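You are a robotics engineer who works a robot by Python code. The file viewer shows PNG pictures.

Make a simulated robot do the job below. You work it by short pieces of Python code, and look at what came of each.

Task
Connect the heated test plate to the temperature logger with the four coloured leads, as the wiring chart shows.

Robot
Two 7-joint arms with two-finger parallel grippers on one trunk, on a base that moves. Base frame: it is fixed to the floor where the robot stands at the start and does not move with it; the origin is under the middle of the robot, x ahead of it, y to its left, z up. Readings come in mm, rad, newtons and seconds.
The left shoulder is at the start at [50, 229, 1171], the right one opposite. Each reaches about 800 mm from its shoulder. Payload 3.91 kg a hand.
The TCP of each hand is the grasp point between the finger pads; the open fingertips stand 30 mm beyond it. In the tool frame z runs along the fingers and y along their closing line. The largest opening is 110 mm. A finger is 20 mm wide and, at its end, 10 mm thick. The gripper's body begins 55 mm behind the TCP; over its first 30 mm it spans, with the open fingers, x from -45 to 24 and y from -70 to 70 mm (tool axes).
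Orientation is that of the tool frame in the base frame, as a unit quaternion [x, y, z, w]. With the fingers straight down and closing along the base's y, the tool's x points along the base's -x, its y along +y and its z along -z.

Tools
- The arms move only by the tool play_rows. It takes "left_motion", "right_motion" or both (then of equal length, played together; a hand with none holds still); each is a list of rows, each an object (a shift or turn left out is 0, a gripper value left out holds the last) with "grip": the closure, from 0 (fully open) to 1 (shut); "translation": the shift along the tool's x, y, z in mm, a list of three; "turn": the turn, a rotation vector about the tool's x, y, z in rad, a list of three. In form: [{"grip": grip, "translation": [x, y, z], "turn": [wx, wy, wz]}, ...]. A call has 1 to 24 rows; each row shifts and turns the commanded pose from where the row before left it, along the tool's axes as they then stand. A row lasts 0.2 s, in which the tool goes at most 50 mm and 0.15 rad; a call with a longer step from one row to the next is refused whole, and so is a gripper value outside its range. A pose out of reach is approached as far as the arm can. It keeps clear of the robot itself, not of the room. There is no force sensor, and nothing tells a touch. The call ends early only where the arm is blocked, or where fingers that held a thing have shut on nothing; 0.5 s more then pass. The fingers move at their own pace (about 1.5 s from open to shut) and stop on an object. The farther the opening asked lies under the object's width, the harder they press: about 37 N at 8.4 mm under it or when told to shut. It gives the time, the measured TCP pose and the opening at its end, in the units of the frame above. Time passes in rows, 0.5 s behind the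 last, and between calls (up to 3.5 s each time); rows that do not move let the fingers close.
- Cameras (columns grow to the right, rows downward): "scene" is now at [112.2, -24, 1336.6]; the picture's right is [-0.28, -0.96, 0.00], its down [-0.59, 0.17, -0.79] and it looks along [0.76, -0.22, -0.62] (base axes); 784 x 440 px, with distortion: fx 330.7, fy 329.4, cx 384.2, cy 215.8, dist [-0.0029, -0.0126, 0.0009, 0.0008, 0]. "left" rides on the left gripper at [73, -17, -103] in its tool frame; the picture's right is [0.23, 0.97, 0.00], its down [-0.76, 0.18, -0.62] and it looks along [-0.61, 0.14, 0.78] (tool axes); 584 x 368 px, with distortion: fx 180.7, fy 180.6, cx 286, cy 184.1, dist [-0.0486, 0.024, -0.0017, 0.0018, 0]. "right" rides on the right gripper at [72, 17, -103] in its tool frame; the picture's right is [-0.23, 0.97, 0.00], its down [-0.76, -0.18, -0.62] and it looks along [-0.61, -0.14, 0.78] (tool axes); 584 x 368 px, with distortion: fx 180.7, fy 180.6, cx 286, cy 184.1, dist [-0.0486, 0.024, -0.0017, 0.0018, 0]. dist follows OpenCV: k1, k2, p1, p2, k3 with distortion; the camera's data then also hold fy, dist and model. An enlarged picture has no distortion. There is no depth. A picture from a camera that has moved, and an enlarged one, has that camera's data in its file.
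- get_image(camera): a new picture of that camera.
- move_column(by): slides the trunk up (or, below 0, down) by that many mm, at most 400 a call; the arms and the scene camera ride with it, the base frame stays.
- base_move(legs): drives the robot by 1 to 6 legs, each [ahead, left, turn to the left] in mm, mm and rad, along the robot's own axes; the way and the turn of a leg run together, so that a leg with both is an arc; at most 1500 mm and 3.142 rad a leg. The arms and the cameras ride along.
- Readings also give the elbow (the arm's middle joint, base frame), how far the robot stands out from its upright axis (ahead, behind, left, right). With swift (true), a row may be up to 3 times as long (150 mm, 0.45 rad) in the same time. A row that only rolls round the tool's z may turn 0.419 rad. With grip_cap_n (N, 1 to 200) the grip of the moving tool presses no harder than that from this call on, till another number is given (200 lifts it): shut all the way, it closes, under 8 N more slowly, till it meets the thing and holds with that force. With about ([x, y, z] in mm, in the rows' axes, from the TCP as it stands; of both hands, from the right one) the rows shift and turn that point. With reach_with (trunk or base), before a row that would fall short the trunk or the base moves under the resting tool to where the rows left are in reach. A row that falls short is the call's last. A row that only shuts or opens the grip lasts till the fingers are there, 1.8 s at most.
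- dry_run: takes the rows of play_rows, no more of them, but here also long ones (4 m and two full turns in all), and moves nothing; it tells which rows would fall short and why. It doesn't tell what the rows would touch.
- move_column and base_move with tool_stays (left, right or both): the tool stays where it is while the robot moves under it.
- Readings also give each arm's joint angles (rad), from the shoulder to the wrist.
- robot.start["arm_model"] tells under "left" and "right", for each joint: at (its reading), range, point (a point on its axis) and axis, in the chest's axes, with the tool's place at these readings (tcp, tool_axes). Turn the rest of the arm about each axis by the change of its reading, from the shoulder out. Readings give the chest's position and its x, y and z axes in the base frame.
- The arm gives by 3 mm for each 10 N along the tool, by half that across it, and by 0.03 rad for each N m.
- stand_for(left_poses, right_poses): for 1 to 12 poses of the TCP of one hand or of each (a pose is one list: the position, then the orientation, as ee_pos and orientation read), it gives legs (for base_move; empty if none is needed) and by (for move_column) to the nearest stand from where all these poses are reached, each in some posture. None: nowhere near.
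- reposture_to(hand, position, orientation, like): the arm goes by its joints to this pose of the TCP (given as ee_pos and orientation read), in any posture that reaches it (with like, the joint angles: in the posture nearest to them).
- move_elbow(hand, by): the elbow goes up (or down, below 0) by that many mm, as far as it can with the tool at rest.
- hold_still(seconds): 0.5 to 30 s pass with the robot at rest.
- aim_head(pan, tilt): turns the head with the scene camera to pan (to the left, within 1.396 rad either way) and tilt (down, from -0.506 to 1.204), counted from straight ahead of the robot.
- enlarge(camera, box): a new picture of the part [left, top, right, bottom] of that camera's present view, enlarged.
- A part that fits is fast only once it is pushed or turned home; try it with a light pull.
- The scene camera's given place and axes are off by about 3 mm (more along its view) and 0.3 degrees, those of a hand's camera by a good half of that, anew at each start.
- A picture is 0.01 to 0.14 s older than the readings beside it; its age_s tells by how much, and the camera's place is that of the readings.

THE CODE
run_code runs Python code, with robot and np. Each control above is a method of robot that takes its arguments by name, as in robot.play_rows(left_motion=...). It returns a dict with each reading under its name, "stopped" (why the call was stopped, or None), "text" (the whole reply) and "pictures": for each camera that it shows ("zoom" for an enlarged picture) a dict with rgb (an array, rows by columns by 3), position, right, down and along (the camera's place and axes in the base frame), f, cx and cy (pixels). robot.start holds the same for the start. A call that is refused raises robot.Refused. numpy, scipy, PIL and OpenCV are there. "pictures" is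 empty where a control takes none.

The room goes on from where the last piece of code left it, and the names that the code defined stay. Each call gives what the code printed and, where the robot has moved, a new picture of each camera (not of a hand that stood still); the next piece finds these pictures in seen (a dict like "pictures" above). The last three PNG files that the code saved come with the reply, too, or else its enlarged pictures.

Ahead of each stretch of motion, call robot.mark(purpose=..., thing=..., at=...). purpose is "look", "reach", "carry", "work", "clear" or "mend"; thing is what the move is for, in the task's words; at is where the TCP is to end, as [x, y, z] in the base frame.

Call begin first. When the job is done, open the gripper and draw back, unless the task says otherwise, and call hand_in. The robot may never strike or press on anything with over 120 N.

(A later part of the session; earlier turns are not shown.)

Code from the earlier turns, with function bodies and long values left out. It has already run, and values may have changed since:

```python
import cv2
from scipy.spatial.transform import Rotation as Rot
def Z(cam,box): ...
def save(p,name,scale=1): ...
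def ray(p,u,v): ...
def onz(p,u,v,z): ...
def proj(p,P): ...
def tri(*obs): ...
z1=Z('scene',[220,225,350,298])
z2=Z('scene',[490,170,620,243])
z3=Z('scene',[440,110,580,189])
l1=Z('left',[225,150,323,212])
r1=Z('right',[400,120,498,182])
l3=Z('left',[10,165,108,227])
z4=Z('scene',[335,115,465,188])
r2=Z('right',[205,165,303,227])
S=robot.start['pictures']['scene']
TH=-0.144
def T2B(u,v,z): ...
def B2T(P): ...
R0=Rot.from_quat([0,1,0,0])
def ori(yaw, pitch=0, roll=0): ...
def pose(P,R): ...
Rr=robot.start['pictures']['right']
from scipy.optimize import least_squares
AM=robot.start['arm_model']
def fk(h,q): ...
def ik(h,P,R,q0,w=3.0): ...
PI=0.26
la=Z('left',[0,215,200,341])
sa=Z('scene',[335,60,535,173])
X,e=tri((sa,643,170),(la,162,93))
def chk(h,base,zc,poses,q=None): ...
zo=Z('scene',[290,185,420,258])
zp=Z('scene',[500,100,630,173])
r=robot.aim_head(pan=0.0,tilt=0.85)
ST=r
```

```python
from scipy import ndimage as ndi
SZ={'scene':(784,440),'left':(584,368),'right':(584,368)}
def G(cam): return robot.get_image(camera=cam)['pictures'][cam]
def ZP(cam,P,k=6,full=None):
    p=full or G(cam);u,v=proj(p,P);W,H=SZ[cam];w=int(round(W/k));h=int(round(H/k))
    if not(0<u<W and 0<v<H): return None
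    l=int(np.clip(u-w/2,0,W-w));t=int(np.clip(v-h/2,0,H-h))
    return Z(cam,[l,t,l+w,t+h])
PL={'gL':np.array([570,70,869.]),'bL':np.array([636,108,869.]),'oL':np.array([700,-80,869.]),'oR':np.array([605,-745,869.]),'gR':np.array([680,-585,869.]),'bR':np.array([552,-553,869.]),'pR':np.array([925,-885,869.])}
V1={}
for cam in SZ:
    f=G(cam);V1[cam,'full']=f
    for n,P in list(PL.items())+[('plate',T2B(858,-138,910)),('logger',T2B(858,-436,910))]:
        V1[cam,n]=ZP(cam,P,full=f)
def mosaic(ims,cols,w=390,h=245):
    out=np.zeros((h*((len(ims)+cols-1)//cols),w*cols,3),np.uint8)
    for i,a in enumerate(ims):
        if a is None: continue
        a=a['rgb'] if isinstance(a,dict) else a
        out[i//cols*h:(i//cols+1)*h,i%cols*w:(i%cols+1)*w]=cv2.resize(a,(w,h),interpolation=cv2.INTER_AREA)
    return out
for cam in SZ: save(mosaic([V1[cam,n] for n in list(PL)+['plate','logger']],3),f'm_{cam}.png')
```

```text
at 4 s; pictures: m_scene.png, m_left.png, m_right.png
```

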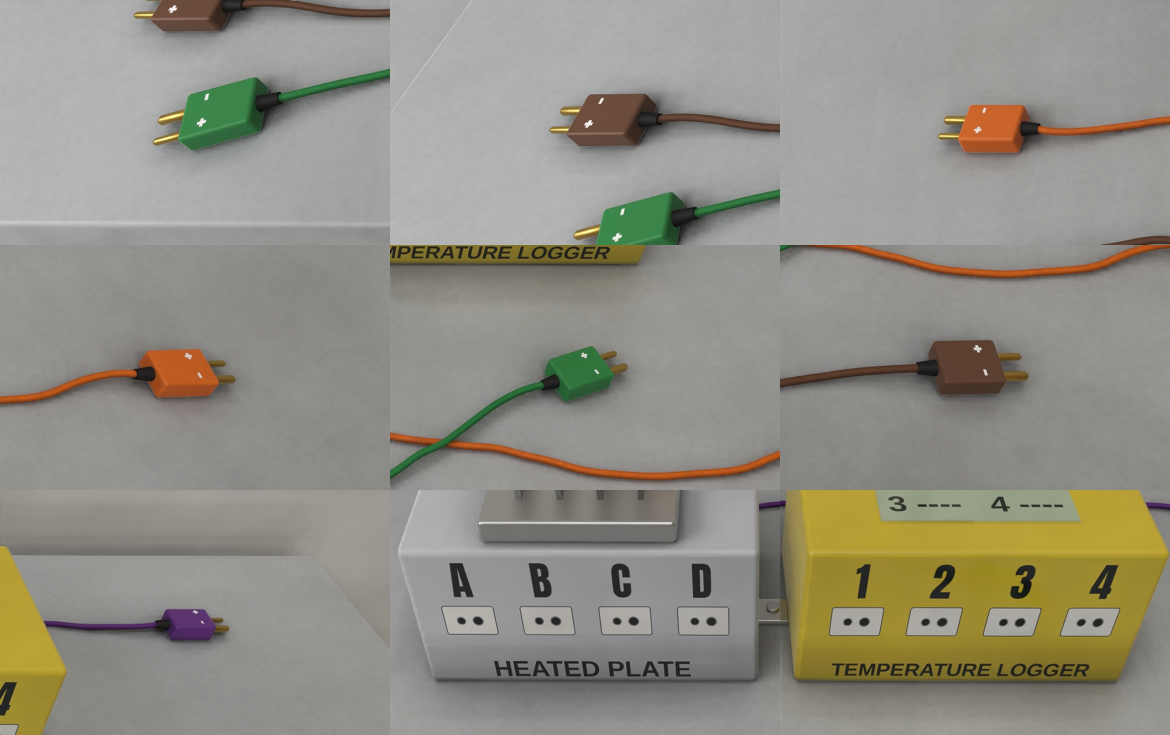

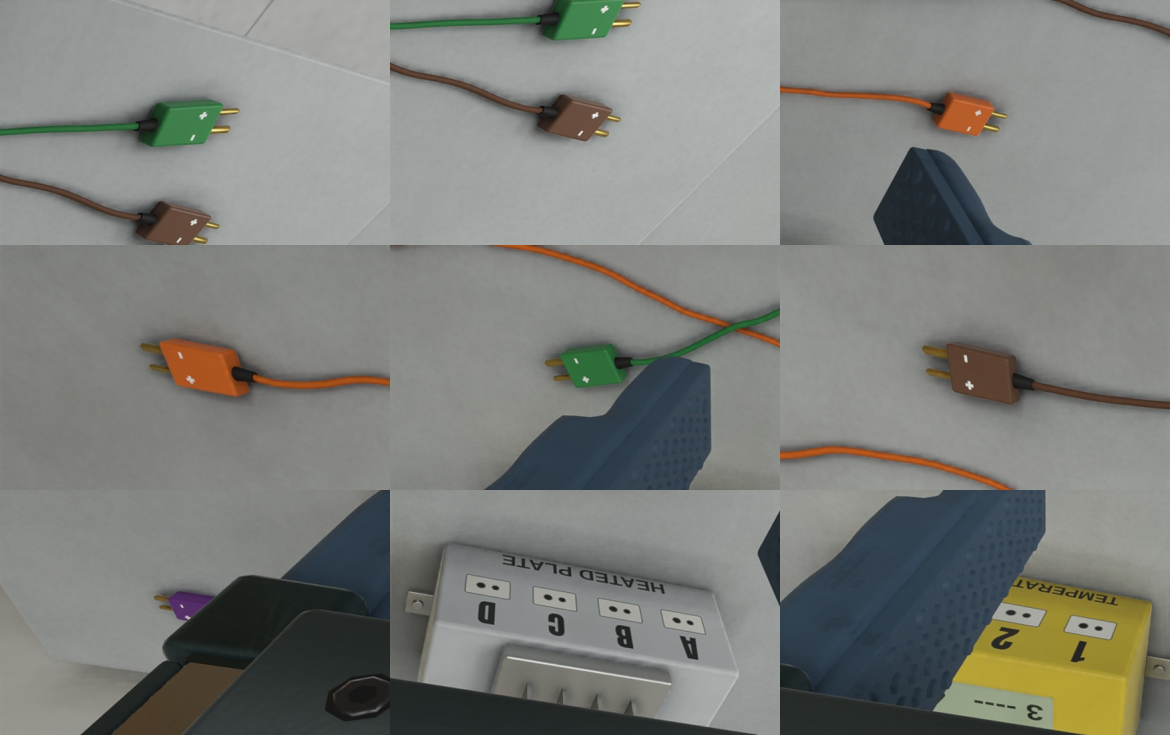

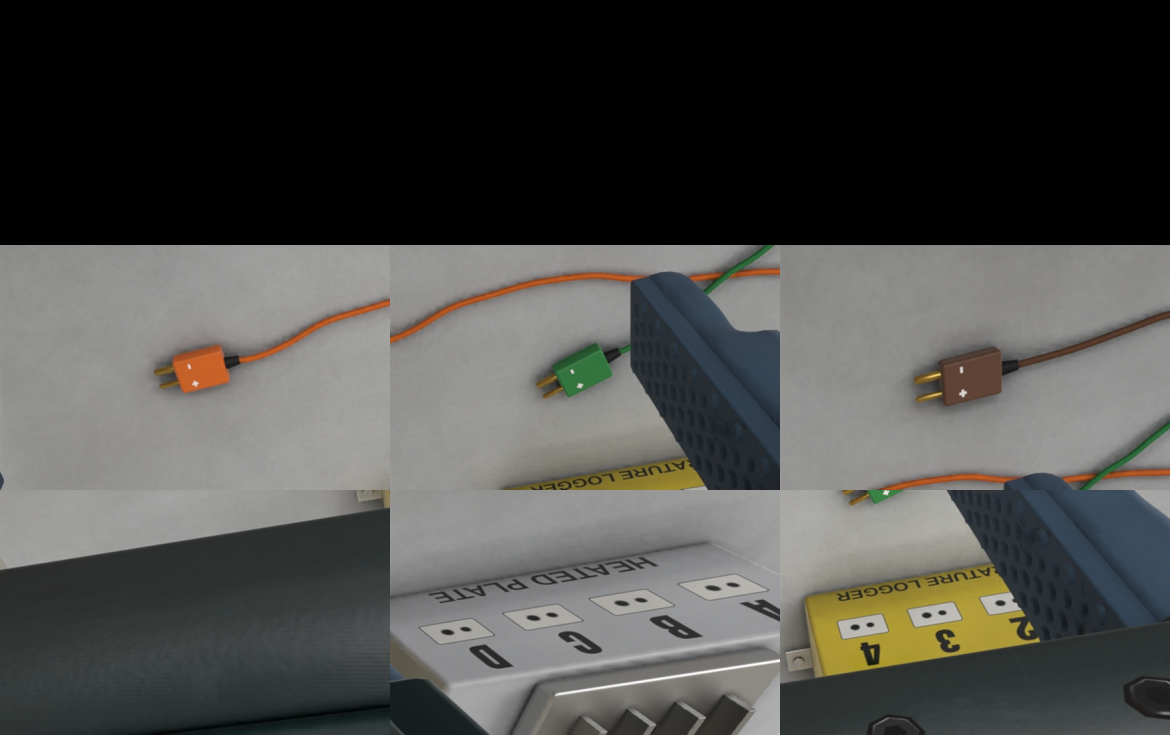

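```python
def blob(p,u,v,kind,r=11):
    a=p['rgb'].astype(float);H,W=a.shape[:2]
    g=a.min(2) if kind=='w' else -a.mean(2)
    u=int(round(u));v=int(round(v))
    if not(2<=u<W-2 and 2<=v<H-2): return None
    x0,x1,y0,y1=max(0,u-r),min(W,u+r+1),max(0,v-r),min(H,v+r+1)
    s=g[y0:y1,x0:x1];yy,xx=np.mgrid[y0:y1,x0:x1]
    near=(xx-u)**2+(yy-v)**2<=(r*0.45)**2
    sm=ndi.gaussian_filter(s,0.8);k=np.argmax(np.where(near,sm,-1e9));pk=sm.flat[k]
    bg=np.percentile(s,35);th=(pk+bg)/2
    lab,_=ndi.label(s>th);m=lab==lab.flat[k]
    w=np.clip((s-bg)/(pk-bg),0,1)*ndi.binary_dilation(m)
    w=np.clip((w-0.25)/0.5,0,1)
    return np.array([(xx*w).sum()/w.sum(),(yy*w).sum()/w.sum()]),int(m.sum())
OBS=[] # (stop,cam,pic,name,uv)
def add(stop,cam,p,name,u,v,r=11):
    b=blob(p,u,v,'w' if name[-1] in '+-' else 'd',r)
    if np.hypot(*(b[0]-[u,v]))>3.5: print('chk',stop,cam,name,(u,v),b)
    OBS.append((stop,cam,p,name,b[0]))
for cam,p,d in [('scene',z1,{'gL+':(278.5,319),'gL-':(270.5,289.5),'bL+':(152.5,197),'bL-':(159,168.5)}),
 ('left',l1,{'gL+':(423.5,104),'gL-':(421,126),'bL+':(460.5,216),'bL-':(451,233.5),'oL+':(104.5,238)}),
 ('right',r1,{'gL+':(376,146),'gL-':(370.5,170.5),'bL+':(416.5,252.5),'bL-':(402,275.5)}),
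 ('scene',z2,{'bR+':(397,307),'bR-':(417,329.5),'gR+':(253.5,115),'gR-':(278,130),'oR+':(697,154),'oR-':(720,172)}),
 ('right',r2,{'bR+':(208.5,118.5),'bR-':(201,99),'gR+':(244.5,288),'gR-':(233,274.5)}),
 ('scene',zo,{'oL+':(273,225),'oL-':(272,203)}),('scene',zp,{'pR-':(409,233)}),
 ('scene',z3,{'4k':(513.5,273),'4n':(492.5,275),'3k':(414,280.5),'3n':(392.5,282),'2k':(312.5,287.5),'2n':(291,289),'1k':(210,295),'1n':(188,296.5)}),
 ('left',l3,{'4k':(245,117.5),'4n':(271.5,123),'3k':(367.5,145.5),'3n':(392.5,151),'2k':(483.5,172),'2n':(508,177.5)}),
 ('scene',z4,{'Bk':(310,325.5),'Bn':(284,327.5),'Ck':(428,318),'Cn':(403,319.5),'Dk':(544,309.5),'Dn':(520,311)})]:
    for n,uv in d.items(): add(0,cam,p,n,*uv)
names=list(PL)+['plate','logger']
def addm(cam,d):
    for n,(x,y) in d.items():
        i=int(y//245)*3+int(x//390);p=V1[cam,names[i]];H,W=p['rgb'].shape[:2]
        add(1,cam,p,n,(x%390+.5)*W/390-.5,(y%245+.5)*H/245-.5)
addm('scene',{'gL+':(201,122),'gL-':(206.5,97),'bL+':(588,123.5),'bL-':(601,101),'oL+':(977.5,130),'oL-':(984,110),'oR+':(188,356),'oR-':(199.5,375),'gR+':(584,355),'gR-':(597,371.5),'bR+':(977.5,348.5),'bR-':(985.5,372),'pR-':(202,622),
 'An':(461,620.5),'Ak':(478,620.5),'Bn':(539,620.5),'Bk':(556,620.5),'Cn':(617,620.5),'Ck':(634,620.5),'Dn':(694,621),'Dk':(711.5,621),'1n':(847.5,621.5),'1k':(864.5,621.5),'2n':(925,622),'2k':(942,622),'3n':(1003,622),'3k':(1020,622),'4n':(1080.5,622),'4k':(1098,622)})
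addm('left',{'gL+':(203,115),'gL-':(193,136),'bL+':(595,116),'bL-':(581,133),'oL+':(981,112),'oL-':(972.5,127),'oR+':(190,379),'oR-':(180.5,355),'gR+':(585.5,379),'gR-':(576,361),'bR+':(969,385),'bR-':(965,358.5),
 'Dk':(482,586),'Dn':(495,588),'Ck':(548,597),'Cn':(561,599),'Bk':(613,609),'Bn':(626,611),'Ak':(677,620.5),'An':(690,623),'1k':(1083,626),'1n':(1098,629),'2n':(1028,615.5)})
addm('right',{'oR+':(195,383.5),'oR-':(189,367),'gR+':(579.5,385.5),'gR-':(572,371.5),'bR+':(963,393),'bR-':(961.5,370),
 'Dk':(447,632),'Dn':(465,629),'Ck':(532.5,618),'Cn':(551.5,615),'Bk':(621,603),'Bn':(641,600),'Ak':(713,588),'An':(733,585),'4k':(855,627),'4n':(870,624),'3k':(926,615),'3n':(942,613)})
SOCK='ABCD1234'
def hole(g,n):
    # g: plate(u,v,z,yaw), logger(u,v,z,yaw), pitch, spacing  (table frame); n like 'Ak','An' or 'A'
    i=SOCK.index(n[0]);u,v,z,y=g[:4] if i<4 else g[4:8]
    s=(1.5-i%4)*g[8]+({'n':.5,'k':-.5}[n[1]]*g[9] if len(n)>1 else 0)
    return T2B(u-np.sin(y)*s,v+np.cos(y)*s,z)
def camR(p):
    M=np.stack([p['right'],p['down'],p['along']],1);U,_,Vt=np.linalg.svd(M);return U@Vt
def rod(v): return cv2.Rodrigues(np.array(v,float))[0]
def corr(p,c,n=None):
    R=camR(p);o=np.array(p['position'])+R@c[:3];R=R@rod(c[3:])
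    if n is not None: o=o+n[:3];R=rod(n[3:])@R
    q=dict(p);q.update(position=o,right=R[:,0],down=R[:,1],along=R[:,2]);return q
def pj(p,P):
    d=np.array(P)-p['position'];z=d@p['along']
    return np.stack([p['cx']+p['f']*(d@p['right'])/z,p['cy']+p.get('fy',p['f'])*(d@p['down'])/z],-1)
CAMS=['scene','left','right']
def bundle(verbose=True):
    global CAL,GEO,PTS,NOI,ZTOP
    stops=sorted({(o[0],o[1]) for o in OBS});pts=sorted({o[3] for o in OBS if o[3][-1] in '+-'})
    x0=np.r_[np.zeros(18),[858,-138,910,0,858,-436,910,0,51,11.1],869,np.zeros(6*len(stops)),np.concatenate([PL[n[:2]][:2] for n in pts])]
    def un(x): return x[:18].reshape(3,6),x[18:28],x[28],x[29:29+6*len(stops)].reshape(-1,6),x[29+6*len(stops):].reshape(-1,2)
    def f(x):
        c,g,zt,nz,P=un(x);out=[];cache={}
        for s,cam,p,n,uv in OBS:
            if id(p) not in cache: cache[id(p)]=corr(p,c[CAMS.index(cam)],nz[stops.index((s,cam))])
            X=np.r_[P[pts.index(n)],zt] if n[-1] in '+-' else hole(g,n)
            out.append((pj(cache[id(p)],X)-uv)/0.4)
        sg=np.array([[2,2,4,.004,.004,.004],[1.2,1.2,2.2,.0022,.0022,.0022],[1.2,1.2,2.2,.0022,.0022,.0022]])
        return np.r_[np.concatenate(out),(c/sg).ravel(),(nz/[.6,.6,.6,.001,.001,.001]).ravel()]
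    s=least_squares(f,x0,x_scale='jac',loss='soft_l1',f_scale=2.5)
    c,g,zt,nz,P=un(s.x);CAL=dict(zip(CAMS,c));GEO=g;ZTOP=zt;NOI=dict(zip(stops,nz));PTS={n:np.r_[p,zt] for n,p in zip(pts,P)}
    res=s.fun[:2*len(OBS)].reshape(-1,2)*.4;sd=np.sqrt(np.diag(np.linalg.inv(s.jac.T@s.jac)))
    if verbose:
        print('rms',res.std(),'bad',[(o[0],o[1],o[3],e.round(1)) for o,e in zip(OBS,res) if np.abs(e).max()>1.2])
        for i,k in enumerate(CAMS): print(k,c[i]*[1,1,1,1e3,1e3,1e3],sd[6*i:6*i+6]*[1,1,1,1e3,1e3,1e3])
        print('geo',g.round(4).tolist(),sd[18:28],'ztop',zt,sd[28])
        for k in stops[-6:]: print(k,NOI[k]*[1,1,1,1e3,1e3,1e3])
bundle()
for n in PL:
    if n+'+' in PTS:
        d=PTS[n+'+']-PTS[n+'-'];print(n,B2T((PTS[n+'+']+PTS[n+'-'])/2),np.linalg.norm(d),np.arctan2(d[1],d[0])-np.pi/2-TH)
print(B2T(PTS['pR-']))
```

```text
chk 1 left oL+ (301.23333333333335, 170.31632653061226) (array([296.27, 170.95]), 48)
chk 1 left oL- (288.5051282051282, 193.09183673469389) (array([282.3 , 195.18]), 32)
rms 0.08354338059531281 bad []
scene [-0.64  1.4  -2.83 -3.25 -0.37 -1.95] [0.98 0.99 1.43 1.09 1.12 1.07]
left [-0.45  0.05  0.74 -2.05  2.35  0.97] [0.89 0.91 1.4  1.21 1.01 1.1 ]
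right [-0.1   0.51 -0.53  1.67 -0.39  0.33] [0.91 0.93 1.39 1.36 1.03 1.1 ]
geo [856.9352, -135.6244, 900.8387, 0.0018, 857.7172, -435.3889, 900.6681, 0.0017, 51.9635, 11.0945] [1.43 1.02 1.4  0.   1.42 1.02 1.39 0.   0.09 0.05] ztop 863.8309805816492 1.3930858485969835
(0, 'left') [-0.1   0.11  0.38 -0.46 -0.45  0.17]
(0, 'right') [ 0.5  -0.13  0.44 -0.09 -0.73 -0.11]
(0, 'scene') [-0.23  0.   -0.05  0.06  0.25 -0.06]
(1, 'left') [ 0.14 -0.24 -0.42  1.11  0.02 -0.05]
(1, 'right') [-0.4   0.14 -0.32  0.29  1.08  0.01]
(1, 'scene') [ 0.11  0.11 -0.03 -0.05 -0.05  0.17]
gL [557.23 157.65 863.83] 13.443547108510804 -4.3999949976045265
bL [617.83 204.65 863.83] 13.448737717106967 1.5991410183455568
oL [705.58  23.8  863.83] 13.452327975047359 1.5807156145970118
oR [ 708.82 -655.46  863.83] 13.442745887992725 -1.5169231605142897
gR [ 762.48 -486.75  863.83] 13.440748828543182 -1.206668545771923
bR [ 630.17 -474.41  863.83] 13.458035233568962 -1.535144929696041
[1039.84 -751.9   863.83]
at 4 s; pictures: none, as the robot has not moved
```

```python
def plugframe(n):
    a,b=PTS[n+'+'],PTS[n+'-'];y=(a-b)/np.linalg.norm(a-b);z=np.array([0,0,1.]);x=np.cross(y,z)
    return (a+b)/2,np.stack([x,y,z],1)
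def rect(p,o,M,dz,xr=(-45,30),yr=(-20,20),s=8,grid=5):
    xs=np.arange(xr[0],xr[1],1/s);ys=np.arange(yr[1],yr[0],-1/s);X,Y=np.meshgrid(xs,ys)
    P=o+np.stack([X,Y,X*0+dz],-1)@M.T;uv=pj(p,P).astype(np.float32)
    a=cv2.remap(p['rgb'],uv[...,0],uv[...,1],cv2.INTER_CUBIC)
    if grid:
      for x in range(xr[0],xr[1],grid):
        for y in range(yr[0],yr[1],grid):
            cv2.circle(a,(int((x-xr[0])*s),int((yr[1]-y)*s)),1,(255,0,0) if x*y==0 else (0,0,255),-1)
    return a
ims=[]
for cam,n in (('right','bR'),('scene','oL'),('left','bR')):
    p=corr(V1[cam,n],CAL[cam],NOI[1,cam]);o,M=plugframe(n)
    ims+=[rect(p,o,M,0),rect(p,o,M,-6.5)]
save(mosaic(ims,2,600,320),'rect.png')
```

```text
at 4 s; pictures: rect.png
```

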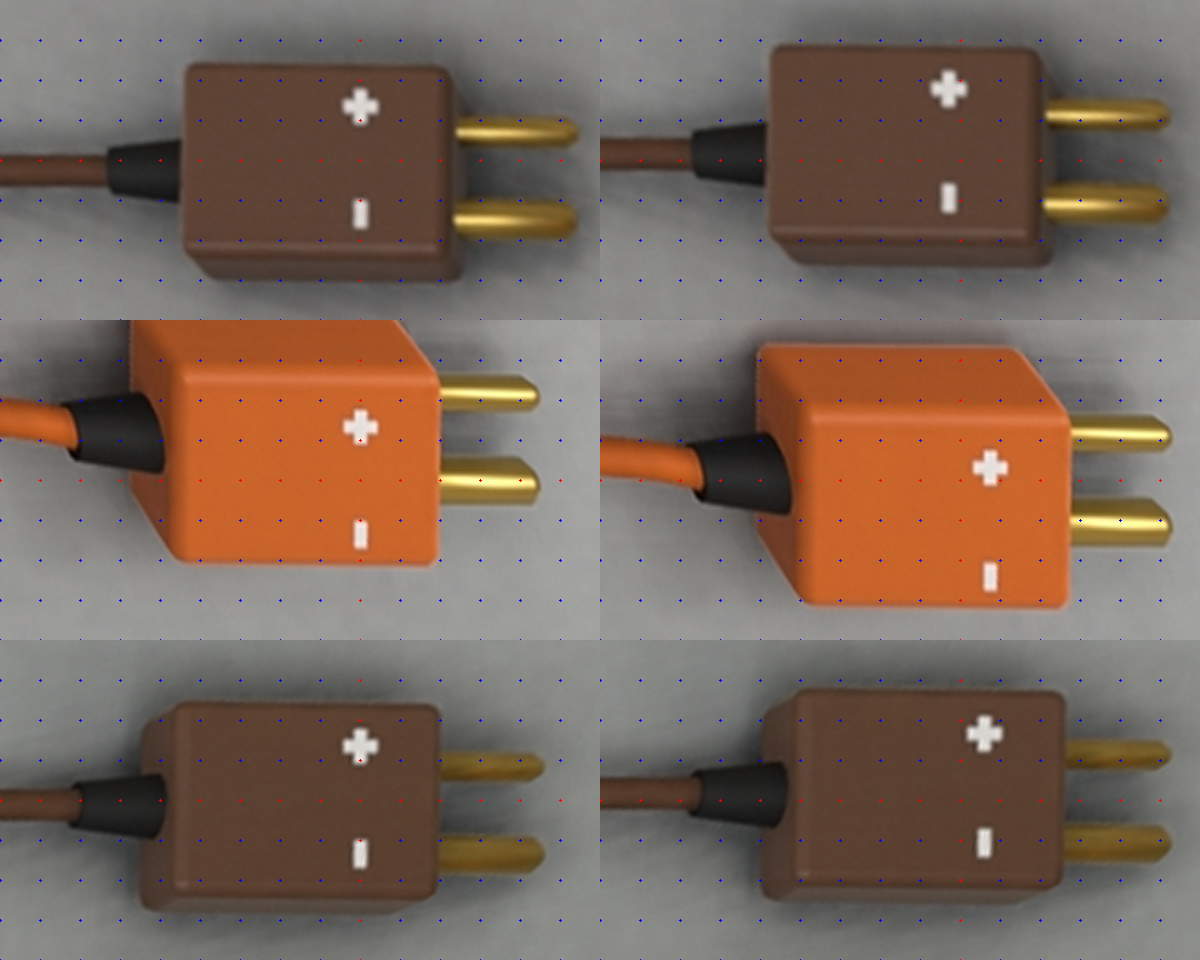

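```python
from scipy.interpolate import PchipInterpolator
PI=np.radians(15);ZPIN=ZTOP-6.4
GOFF=np.array([-26.8,0,27.5])
def cur(h): return np.array(ST[h+'_ee_pos'],float),Rot.from_quat(ST[h+'_orientation'])
def plugpose(n):
    o,M=plugframe(n);yaw=np.arctan2(M[1,0],M[0,0])-0.011
    return o+Rot.from_euler('z',yaw).apply([11,0,-6.4]),yaw
def grasp(o,yaw,up=0,back=0): return o+Rot.from_euler('z',yaw).apply(GOFF+[-back,0,up]),ori(yaw,PI)
def bez(ctrl,s):
    c=np.array(ctrl,float)
    while len(c)>1: c=c[:-1]*(1-s)+c[1:]*s
    return c[0]
def ease(n,a=0.25):
    t=np.linspace(0,1,2001);v=np.minimum(1,np.minimum(t,1-t)/a+0.08);s=np.cumsum(v);s=(s-s[0])/(s[-1]-s[0])
    return np.interp(np.arange(1,n+1)/n,t,s)
def path(h,P,R,n,via=(),rs=(0,1),start=None):
    p0,r0=start or cur(h);ctrl=[p0]+list(via)+[P];ts=np.linspace(0,1,200);C=np.array([bez(ctrl,t) for t in ts])
    L=np.r_[0,np.cumsum(np.linalg.norm(np.diff(C,axis=0),axis=1))]+ts*1e-6;L/=L[-1];w=(R*r0.inv()).as_rotvec()
    return [(p0,r0)]+[(bez(ctrl,np.interp(s,L,ts)),Rot.from_rotvec(w*np.clip((s-rs[0])/(rs[1]-rs[0]),0,1))*r0) for s in ease(n)]
def rows(ps,grip=None):
    out=[]
    for i,((p0,r0),(p1,r1)) in enumerate(zip(ps[:-1],ps[1:])):
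        d={'translation':r0.inv().apply(p1-p0).tolist(),'turn':(r0.inv()*r1).as_rotvec().tolist()}
        g=grip.get(i) if isinstance(grip,dict) else grip
        if g is not None: d['grip']=g
        out.append(d)
    return out
def show(r):
    print('t',r['clock'],'stopped',r['stopped'],'chest z',r['chest position'][2])
    for h in ('left','right'):
        R=Rot.from_quat(r[h+'_orientation']);e=(R*R0.inv()).as_euler('ZYX')
        print(h,B2T(r[h+'_ee_pos']),'yaw %.3f pitch %.3f roll %.3f'%(e[0]-TH,-e[1],e[2]),'w',r[h+'_grip_width'],r[h+'_joint angles'])
def play(left=None,right=None,**k):
    global ST
    if left: k['left_motion']=left
    if right: k['right_motion']=right
    ST=robot.play_rows(**k);show(ST);return ST
P=T2B(660,-490,1090);R=ori(TH-0.7,0.15)
q,e=ik('right',Rot.from_euler('z',-0.14).inv().apply(P-np.array(ST['chest position'])),(Rot.from_euler('z',0.14)*R).as_matrix(),np.array([2.0,0.7,-1.8,1.8,-1.4,1.7,-1.2]));print(q,e)
robot.mark(purpose='reach',thing='green lead, logger end',at=grasp(*plugpose('gR'))[0].tolist())
ST=robot.reposture_to(hand='right',position=P.tolist(),orientation=R.as_quat().tolist(),like=q.tolist());show(ST)
```

```text
[ 2.03  0.97 -1.77  1.99 -1.41  1.65 -1.44] 0.018584250145044705
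t 8.4 stopped None chest z 1171.2
left [ 590.46 -249.15 1222.1 ] yaw 0.004 pitch 0.002 roll 0.000 w 110.0 [2.077, 0.222, -1.372, 1.606, -1.047, 1.834, -1.635]
right [ 661.22 -491.1  1089.7 ] yaw -0.699 pitch 0.145 roll -0.001 w 109.8 [1.963, 0.972, -1.689, 1.986, -1.431, 1.691, -1.442]
at 8 s; pictures: scene, right
```

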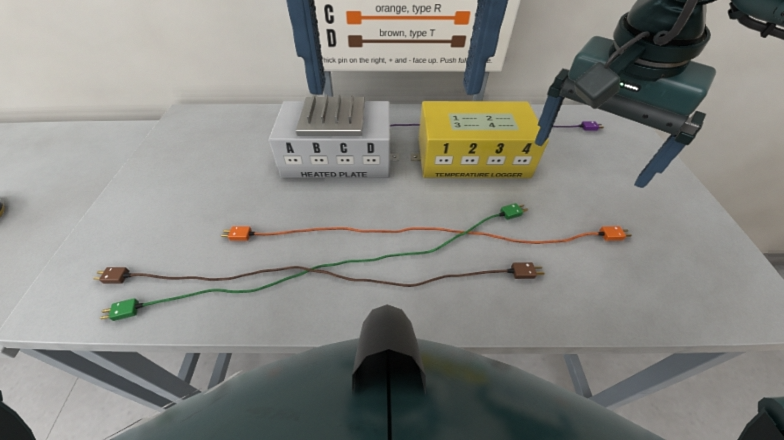

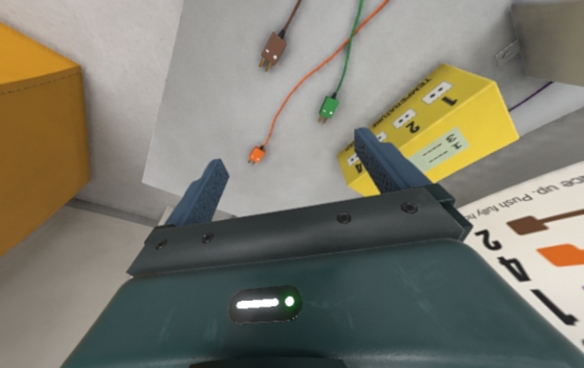

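```python
FULL={}
STOP=[1]
def valid(p,uv,n,area,dist):
    a=p['rgb'].astype(float);u,v=np.round(uv).astype(int);s=p['f']/dist
    H,W=a.shape[:2]
    if not(4*s<u<W-4*s and 4*s<v<H-4*s): return False
    if n[-1] in '+-': return a[v,u].min()>140 and 1.0<area/s**2<22
    ring=[a[int(v+3.6*s*np.sin(t)),int(u+3.6*s*np.cos(t))].min() for t in np.arange(12)*np.pi/6]
    return a[v,u].max()<85 and min(ring)>a[v,u].max()+25 and 2<area/s**2<40
def observe(cam,things,stop):
    f=G(cam);FULL[stop,cam]=f;fc=corr(f,CAL[cam]);got=[];ims=[]
    for t in things:
        ns=[t+'n',t+'k'] if t in SOCK else [t+'+',t+'-']
        Ps=[hole(GEO,n) if t in SOCK else PTS[n] for n in ns]
        if (Ps[0]-fc['position'])@fc['along']<20: continue
        p=ZP(cam,np.mean(Ps,0),full=fc)
        if p is None: continue
        pc=corr(p,CAL[cam]);ok=[]
        for n,P in zip(ns,Ps):
            uv=pj(pc,P);dist=(P-pc['position'])@pc['along'];b=blob(p,*uv,'w' if n[-1] in '+-' else 'd',r=int(max(11,6.5*p['f']/dist)))
            if b is not None and valid(p,b[0],n,b[1],dist*0.9): ok.append((n,b[0],b[0]-uv))
        if len(ok)==2 and np.linalg.norm(ok[0][2]-ok[1][2])<2:
            for n,uv,e in ok: OBS.append((stop,cam,p,n,uv))
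            got.append((t,ok[0][2].round(1).tolist()))
        ims.append(p)
    print(cam,got);return ims
observe('right',['gR','bR','oR','1','2'],2);bundle()
PI=np.radians(15)
gl=grasp(*plugpose('oL'),up=40,back=5);gr=grasp(*plugpose('gR'),up=40,back=5)
Lr=rows(path('left',*gl,16,via=[gl[0]+[0,0,130]],rs=(0,0.95)),{0:0.56});Rr_=rows(path('right',*gr,16,via=[gr[0]+[0,0,70]],rs=(0,0.8)),{0:0.56})
print(robot.dry_run(left_motion=Lr,right_motion=Rr_)['text'])
print(max(np.linalg.norm(r['turn']) for r in Lr))
```

```text
right [('gR', [-1.5, 1.5]), ('bR', [-0.2, 4.1]), ('oR', [0.3, 0.3]), ('2', [-4.0, 1.6])]
rms 0.08294982402510916 bad []
scene [-0.37  1.45 -3.14 -3.46 -0.19 -1.83] [0.92 0.97 1.25 1.03 1.08 1.04]
left [-0.67 -0.03  0.49 -1.83  2.28  1.15] [0.85 0.87 1.21 1.16 0.99 1.07]
right [-0.5   0.58 -1.09  1.76 -0.66  0.51] [0.74 0.83 1.13 1.17 0.96 1.05]
geo [857.0122, -136.0404, 900.5645, 0.0016, 857.7306, -436.0202, 900.3999, 0.0015, 51.9997, 11.1028] [1.09 0.92 1.27 0.   1.01 0.84 1.27 0.   0.08 0.04] ztop 863.5791606857448 1.2602411035421235
(0, 'right') [ 0.58 -0.09  0.16 -0.07 -0.53 -0.08]
(0, 'scene') [-0.25  0.08  0.    0.03  0.25 -0.07]
(1, 'left') [ 0.17 -0.39 -0.46  1.06  0.03 -0.09]
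(1, 'right') [-0.3  -0.12 -0.65  0.24  1.15  0.04]
(1, 'scene') [ 0.12  0.01 -0.08 -0.02 -0.04  0.15]
(2, 'right') [-0.11  0.32  0.59 -0.12 -0.17 -0.12]
every row is in reach
0.13203852823829257
at 8 s; pictures: scene, 066_zoom.png, 067_zoom.png, 068_zoom.png
```

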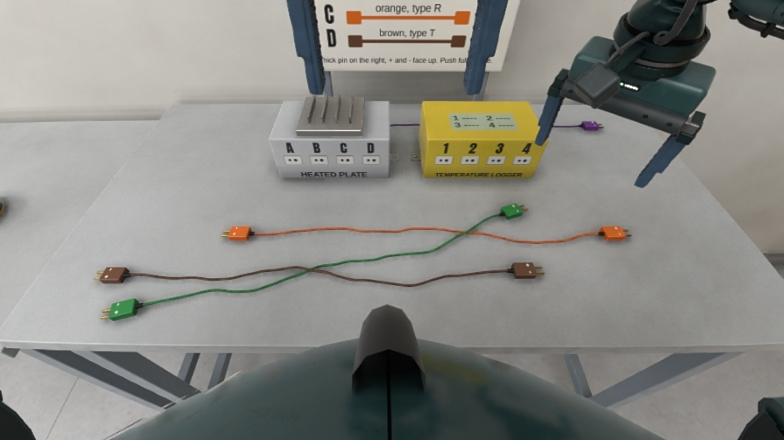

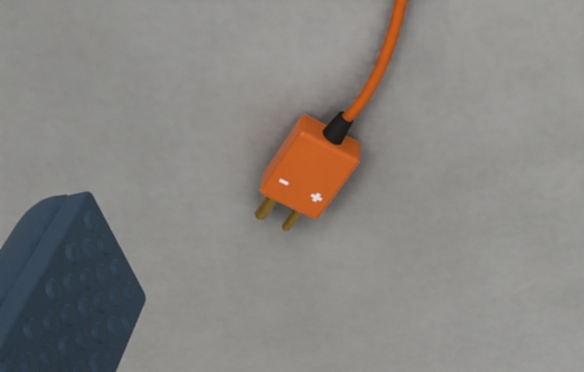

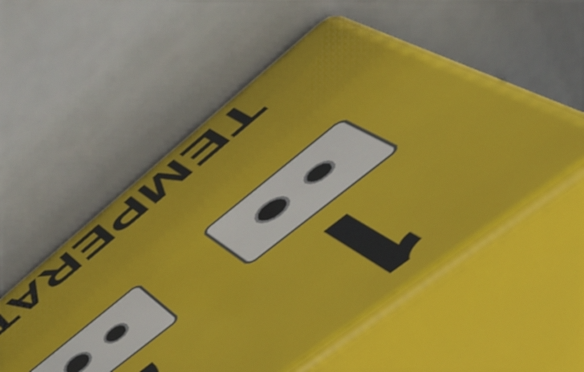

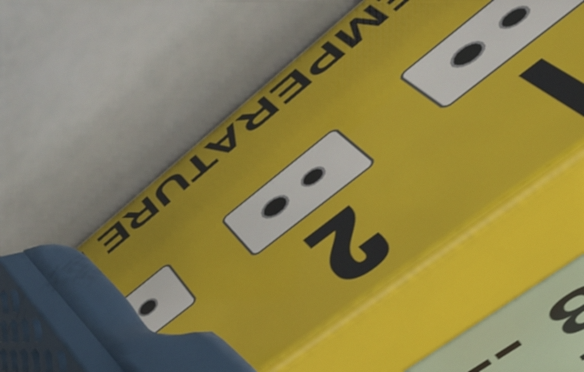

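```python
robot.mark(purpose='reach',thing='orange lead plate end (left hand), green lead logger end (right hand)',at=grasp(*plugpose('oL'))[0].tolist())
play(Lr,Rr_)
a=observe('left',['oL','bL','gL','A','B'],3);b=observe('right',['gR','bR','oR','1','2','3','4'],3);bundle()
save(mosaic([a[0],b[0]],2,584,368),'m.png')
def tcp_est(h,stop):
    p,R=cur(h);n=NOI[stop,h];o=FULL[stop,h]['position'];Rn=Rot.from_rotvec(n[3:])
    return o+n[:3]+Rn.apply(p-o),Rn*R
for h,g in (('left',gl),('right',gr)): print(h,'cmd',B2T(g[0]),'est',B2T(tcp_est(h,3)[0]))
```

```text
t 12.1 stopped None chest z 1170.5
left [703.64   3.81 923.7 ] yaw 1.568 pitch 0.264 roll -0.000 w 48.2 [1.74, 0.723, -2.0, 1.744, -1.642, 1.461, -0.562]
right [ 754.59 -468.87  925.3 ] yaw -1.221 pitch 0.264 roll 0.003 w 48.3 [1.662, 0.642, -1.895, 1.588, -1.724, 1.449, -0.949]
left [('oL', [-9.4, 0.1])]
right [('gR', [-4.2, -4.3]), ('bR', [-12.0, -6.2]), ('3', [2.1, -4.6]), ('4', [0.3, -1.4])]
rms 0.08384157594045882 bad []
scene [-1.16  1.41 -2.71 -3.4  -0.28 -1.86] [0.7  0.94 0.88 0.95 0.98 0.93]
left [ 0.09  0.22  1.09 -1.94  2.37  1.13] [0.52 0.78 0.84 1.11 0.93 0.95]
right [ 0.51  0.59 -0.72  2.46 -0.91  0.27] [0.52 0.79 0.76 0.92 0.84 0.83]
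geo [857.2794, -135.1702, 900.4327, 0.0016, 857.9985, -435.0634, 900.2809, 0.0017, 51.9884, 11.0946] [0.54 0.56 1.05 0.   0.53 0.52 1.04 0.   0.06 0.04] ztop 863.4459788443876 1.0436264617322872
(1, 'left') [ 0.14 -0.39 -0.42  1.04  0.07 -0.1 ]
(1, 'right') [-0.23 -0.12 -0.51  0.41  0.71  0.07]
(1, 'scene') [ 0.19  0.05 -0.06 -0.03 -0.05  0.15]
(2, 'right') [-0.4   0.78  0.77  0.03  0.02 -0.04]
(3, 'left') [-0.31  0.04 -0.02  0.01  0.11  0.1 ]
(3, 'right') [ 0.3  -0.37 -0.41  0.56  0.42 -0.14]
left cmd [705.54   2.72 924.68] est [703.3    3.81 923.68]
right cmd [ 755.18 -467.86  924.68] est [ 754.88 -469.15  924.83]
at 12 s; pictures: scene, right, left, m.png
```

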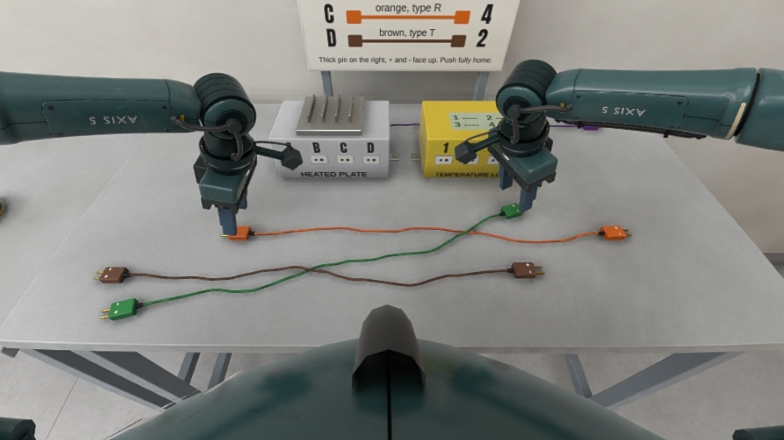

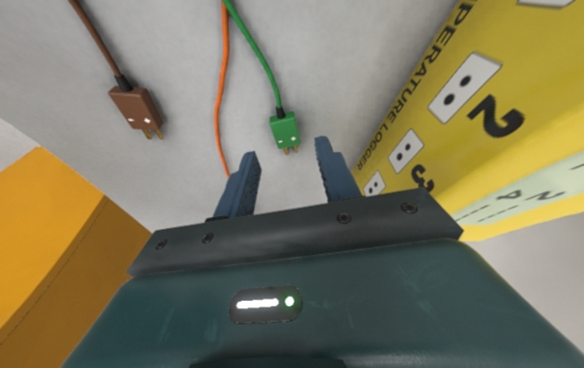

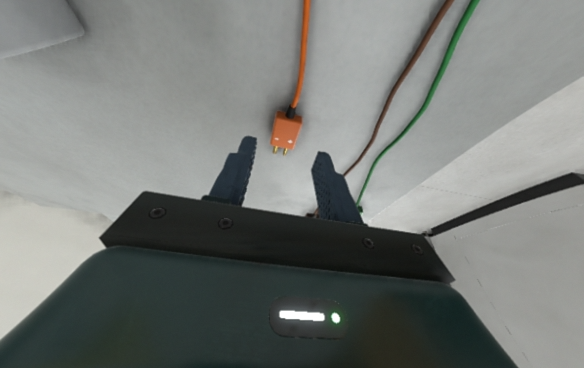

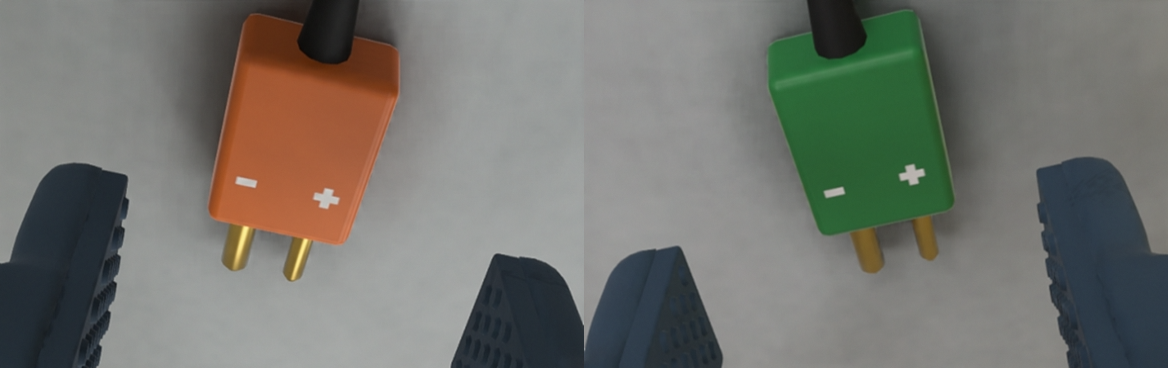

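```python
def toolcam(h,p,st=None):
    # corrected camera expressed in the tool frame
    st=st or ST;P=np.array(st[h+'_ee_pos']);R=Rot.from_quat(st[h+'_orientation']).inv();q=corr(p,CAL[h])
    q.update(position=R.apply(q['position']-P),right=R.apply(q['right']),down=R.apply(q['down']),along=R.apply(q['along']));return q
for h,p,uvs in (('left',a[0],((128,174),(496,255))),('right',b[0],((680-584,247),(1037-584,169)))):
    q=toolcam(h,p);print(q['position'],pj(q,[[10,-24.1,30],[10,24.1,30]]))
    for uv in uvs: print(onz(q,*uv,30))
f2=corr(FULL[2,'right'],CAL['right']);f3=corr(FULL[3,'right'],CAL['right'])
X,e=tri((f2,80,66),(f3,39,147));print(B2T(X),e)
print(B2T(onz(f2,92,188,0)),B2T(onz(f2,0,255,0)))
print([B2T(onz(f2,*uv,853)) for uv in ((509,110),(552,84),(143,183),(177,30))])
a=Z('left',[200,100,400,226])
```

```text
[  71.71  -18.16 -102.42] [[145.41 170.58]
 [497.07 246.15]]
[  9.02 -26.24  30.  ]
[ 8.69 24.41 30.  ]
[  74.08   18.35 -105.69] [[ 93.45 249.05]
 [435.28 175.68]]
[ 10.22 -23.65  30.  ]
[10.4  26.53 30.  ]
[ 345.34 -684.47  752.93] [46.0, 46.0]
[ -102.56 -2510.57    -0.  ] [-1035.97 -4878.21     0.  ]
[array([1050.62, -279.34,  853.  ]), array([1046.68, -231.61,  853.  ]), array([ 514.74, -904.25,  853.  ]), array([ 510.68, -531.25,  853.  ])]
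at 12 s; pictures: 084_zoom.png
```

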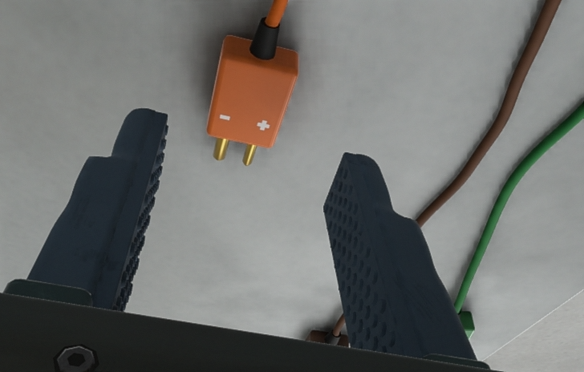

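```python
def descend(h,n,stop,N=4):
    g=grasp(*plugpose(n));return rows(path(h,*g,N,start=tcp_est(h,stop)))+[{'grip':1.0}]
play(descend('left','oL',3),descend('right','gR',3))
HB={'left':[232,140,329,201],'right':[243,140,340,201]}
a=Z('left',[220,130,350,212]);b=Z('right',[222,130,352,212]);f=G('scene')
c=ZP('scene',plugpose('oL')[0],full=f);d=ZP('scene',plugpose('gR')[0],full=f)
save(mosaic([a,b,c,d],2,584,368),'m.png')
```

```text
t 13.9 stopped None chest z 1170.5
left [706.02   8.3  884.7 ] yaw 1.574 pitch 0.257 roll -0.000 w 23.7 [1.66, 0.712, -2.021, 1.7, -1.698, 1.388, -0.559]
right [ 758.43 -471.64  883.4 ] yaw -1.220 pitch 0.262 roll 0.001 w 23.6 [1.585, 0.625, -1.92, 1.541, -1.777, 1.377, -0.946]
at 14 s; pictures: scene, right, left, m.png
```

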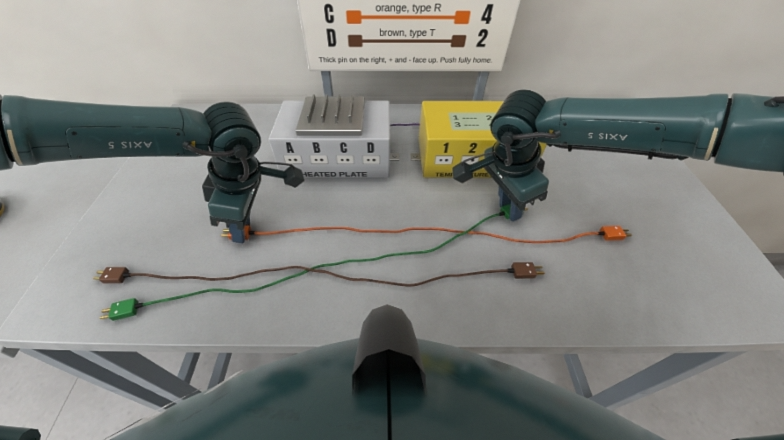

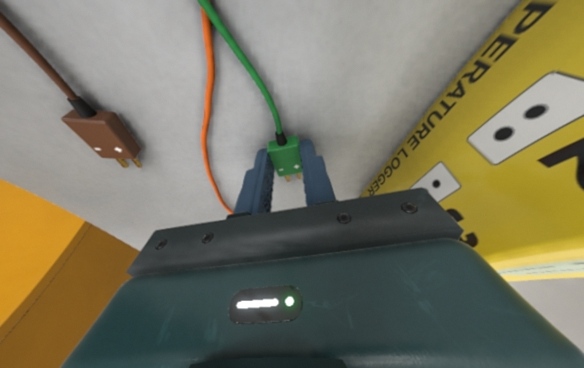

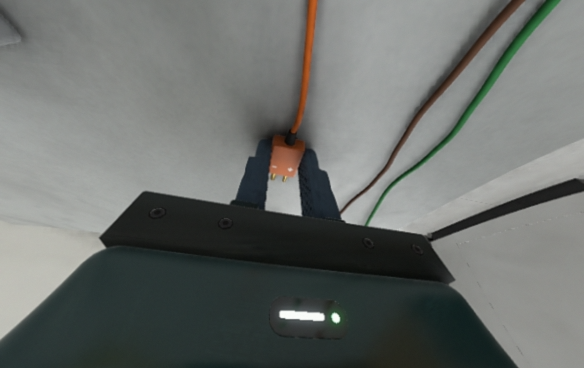

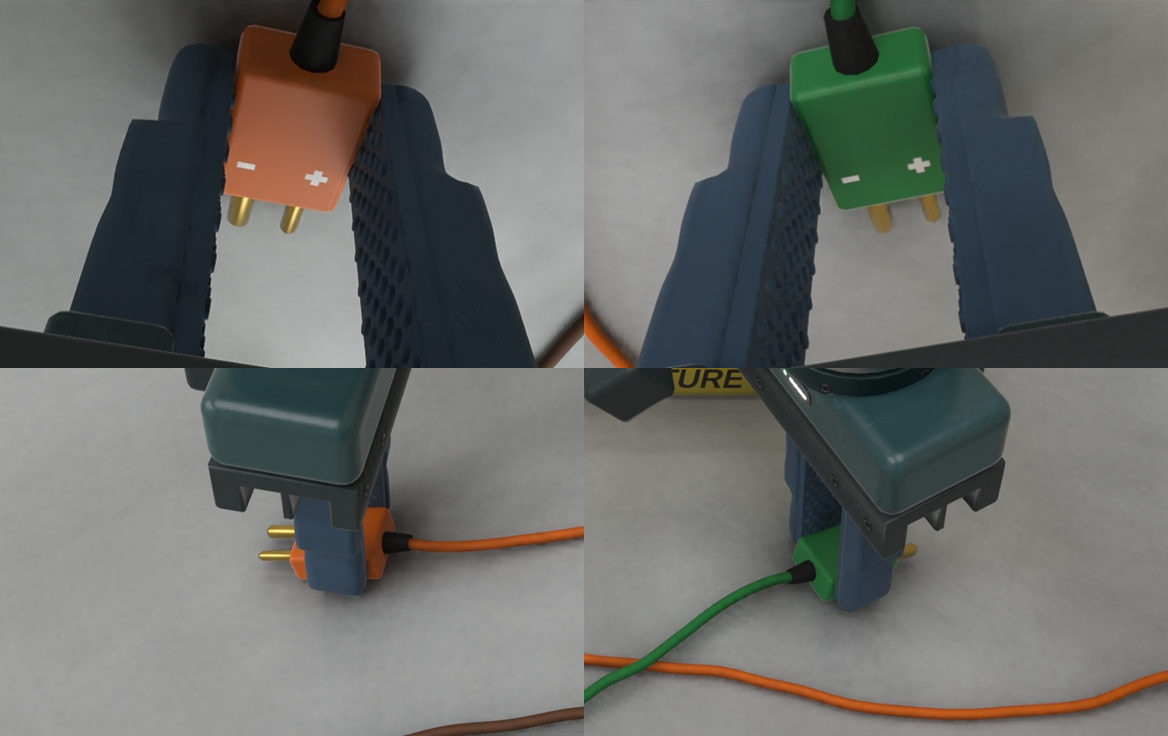

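```python
RPT=ori(0,PI).inv()   # plug axes in tool frame (nominal)
MK=np.mean([np.linalg.norm(PTS[n+'+']-PTS[n+'-']) for n in PL if n+'+' in PTS]);print('MK',MK)
HB={'left':[236,143,333,204],'right':[239,143,336,204]}
def inhand(h,guess=None):
    p=Z(h,HB[h]);q=toolcam(h,p);o0=RPT.apply(-GOFF)
    g=pj(q,o0+RPT.apply([[-11,MK/2,6.4],[-11,-MK/2,6.4]])) if guess is None else np.array(guess,float)
    a=p['rgb'].astype(float);sat=(a.max(2)-a.min(2))/(a.max(2)+1);col=sat>0.22
    hl=ndi.binary_fill_holes(col)&~col&(a.min(2)>110);lab,n=ndi.label(hl)
    cs=[np.array(ndi.center_of_mass(lab==i))[::-1] for i in range(1,n+1) if (lab==i).sum()>60]
    uv=[blob(p,*min(cs,key=lambda c:np.linalg.norm(c-x)),'w',r=24)[0] for x in g]
    (o,d1),(_,d2)=ray(q,*uv[0]),ray(q,*uv[1]);y=RPT.apply([0,1,0])
    t=np.linalg.lstsq(np.stack([d1,-d2],1),y*MK,rcond=None)[0]
    m=o+(d1*t[0]+d2*t[1])/2;res=(d1*t[0]-d2*t[1]-y*MK)/MK
    org=m+RPT.apply([11,0,-6.4])
    print(h,'TCP in plug frame',RPT.inv().apply(-org),'skew',RPT.inv().apply(res).round(3).tolist(),np.round(uv,1).tolist())
    return org,q
def overlay(q,org,extra=()):
    a=cv2.resize(q['rgb'],None,fx=2,fy=2,interpolation=cv2.INTER_CUBIC)
    def ln(P,c=(255,0,0)): cv2.polylines(a,[((pj(q,org+RPT.apply(P))*2+.5)*16).astype(np.int32)],False,c,1,cv2.LINE_AA,4)
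    for y in (5.55,-5.55): ln([[8,y,0],[15.2,y,0]]);ln([[15.2,y-2,0],[15.2,y+2,0]])
    ln([[0,12,6.2],[0,-12,6.2],[-34,-12,6.2],[-34,12,6.2],[0,12,6.2]],(0,255,255))
    return a
IH={};ims=[]
for h in ('left','right'):
    IH[h],q=inhand(h);ims.append(overlay(q,IH[h]))
    P,R=cur(h);print('plug origin z',(P+R.apply(IH[h]))[2],ZTOP-6.4)
YS=TH+0.0016
def atsock(h,s,back,up=0):
    R=ori(YS,PI);o=hole(GEO,s)+Rot.from_euler('z',YS).apply([-back,0,up]);return o-R.apply(IH[h]),R
def Td(u,v,z): return T2B(u,v,z)
tl=atsock('left','C',25);tr=atsock('right','3',25)
Lr=rows(path('left',*tl,16,via=[cur('left')[0]+[0,0,70],tl[0]+Td(-80,0,10)],rs=(0.04,0.97)))
Rr_=rows(path('right',*tr,16,via=[cur('right')[0]+[0,0,50],tr[0]+Td(-45,0,3)],rs=(0.1,0.85)))
print(max(np.linalg.norm(r['turn']) for r in Lr+Rr_),robot.dry_run(left_motion=Lr,right_motion=Rr_)['text'])
save(ims[0],'a.png');save(ims[1],'b.png')
```

```text
MK 13.459368175929656
left TCP in plug frame [-26.86   0.71  28.11] skew [-0.01, -0.0, -0.011] [[327.1, 162.7], [232.4, 145.8]]
plug origin z 856.4698943049125 857.0459788443876
right TCP in plug frame [-28.85   2.62  25.79] skew [-0.007, -0.0, -0.008] [[345.8, 144.6], [254.0, 163.7]]
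plug origin z 857.6206623422439 857.0459788443876
0.1339885238676217 every row is in reach
at 14 s; pictures: scene, a.png, b.png
```

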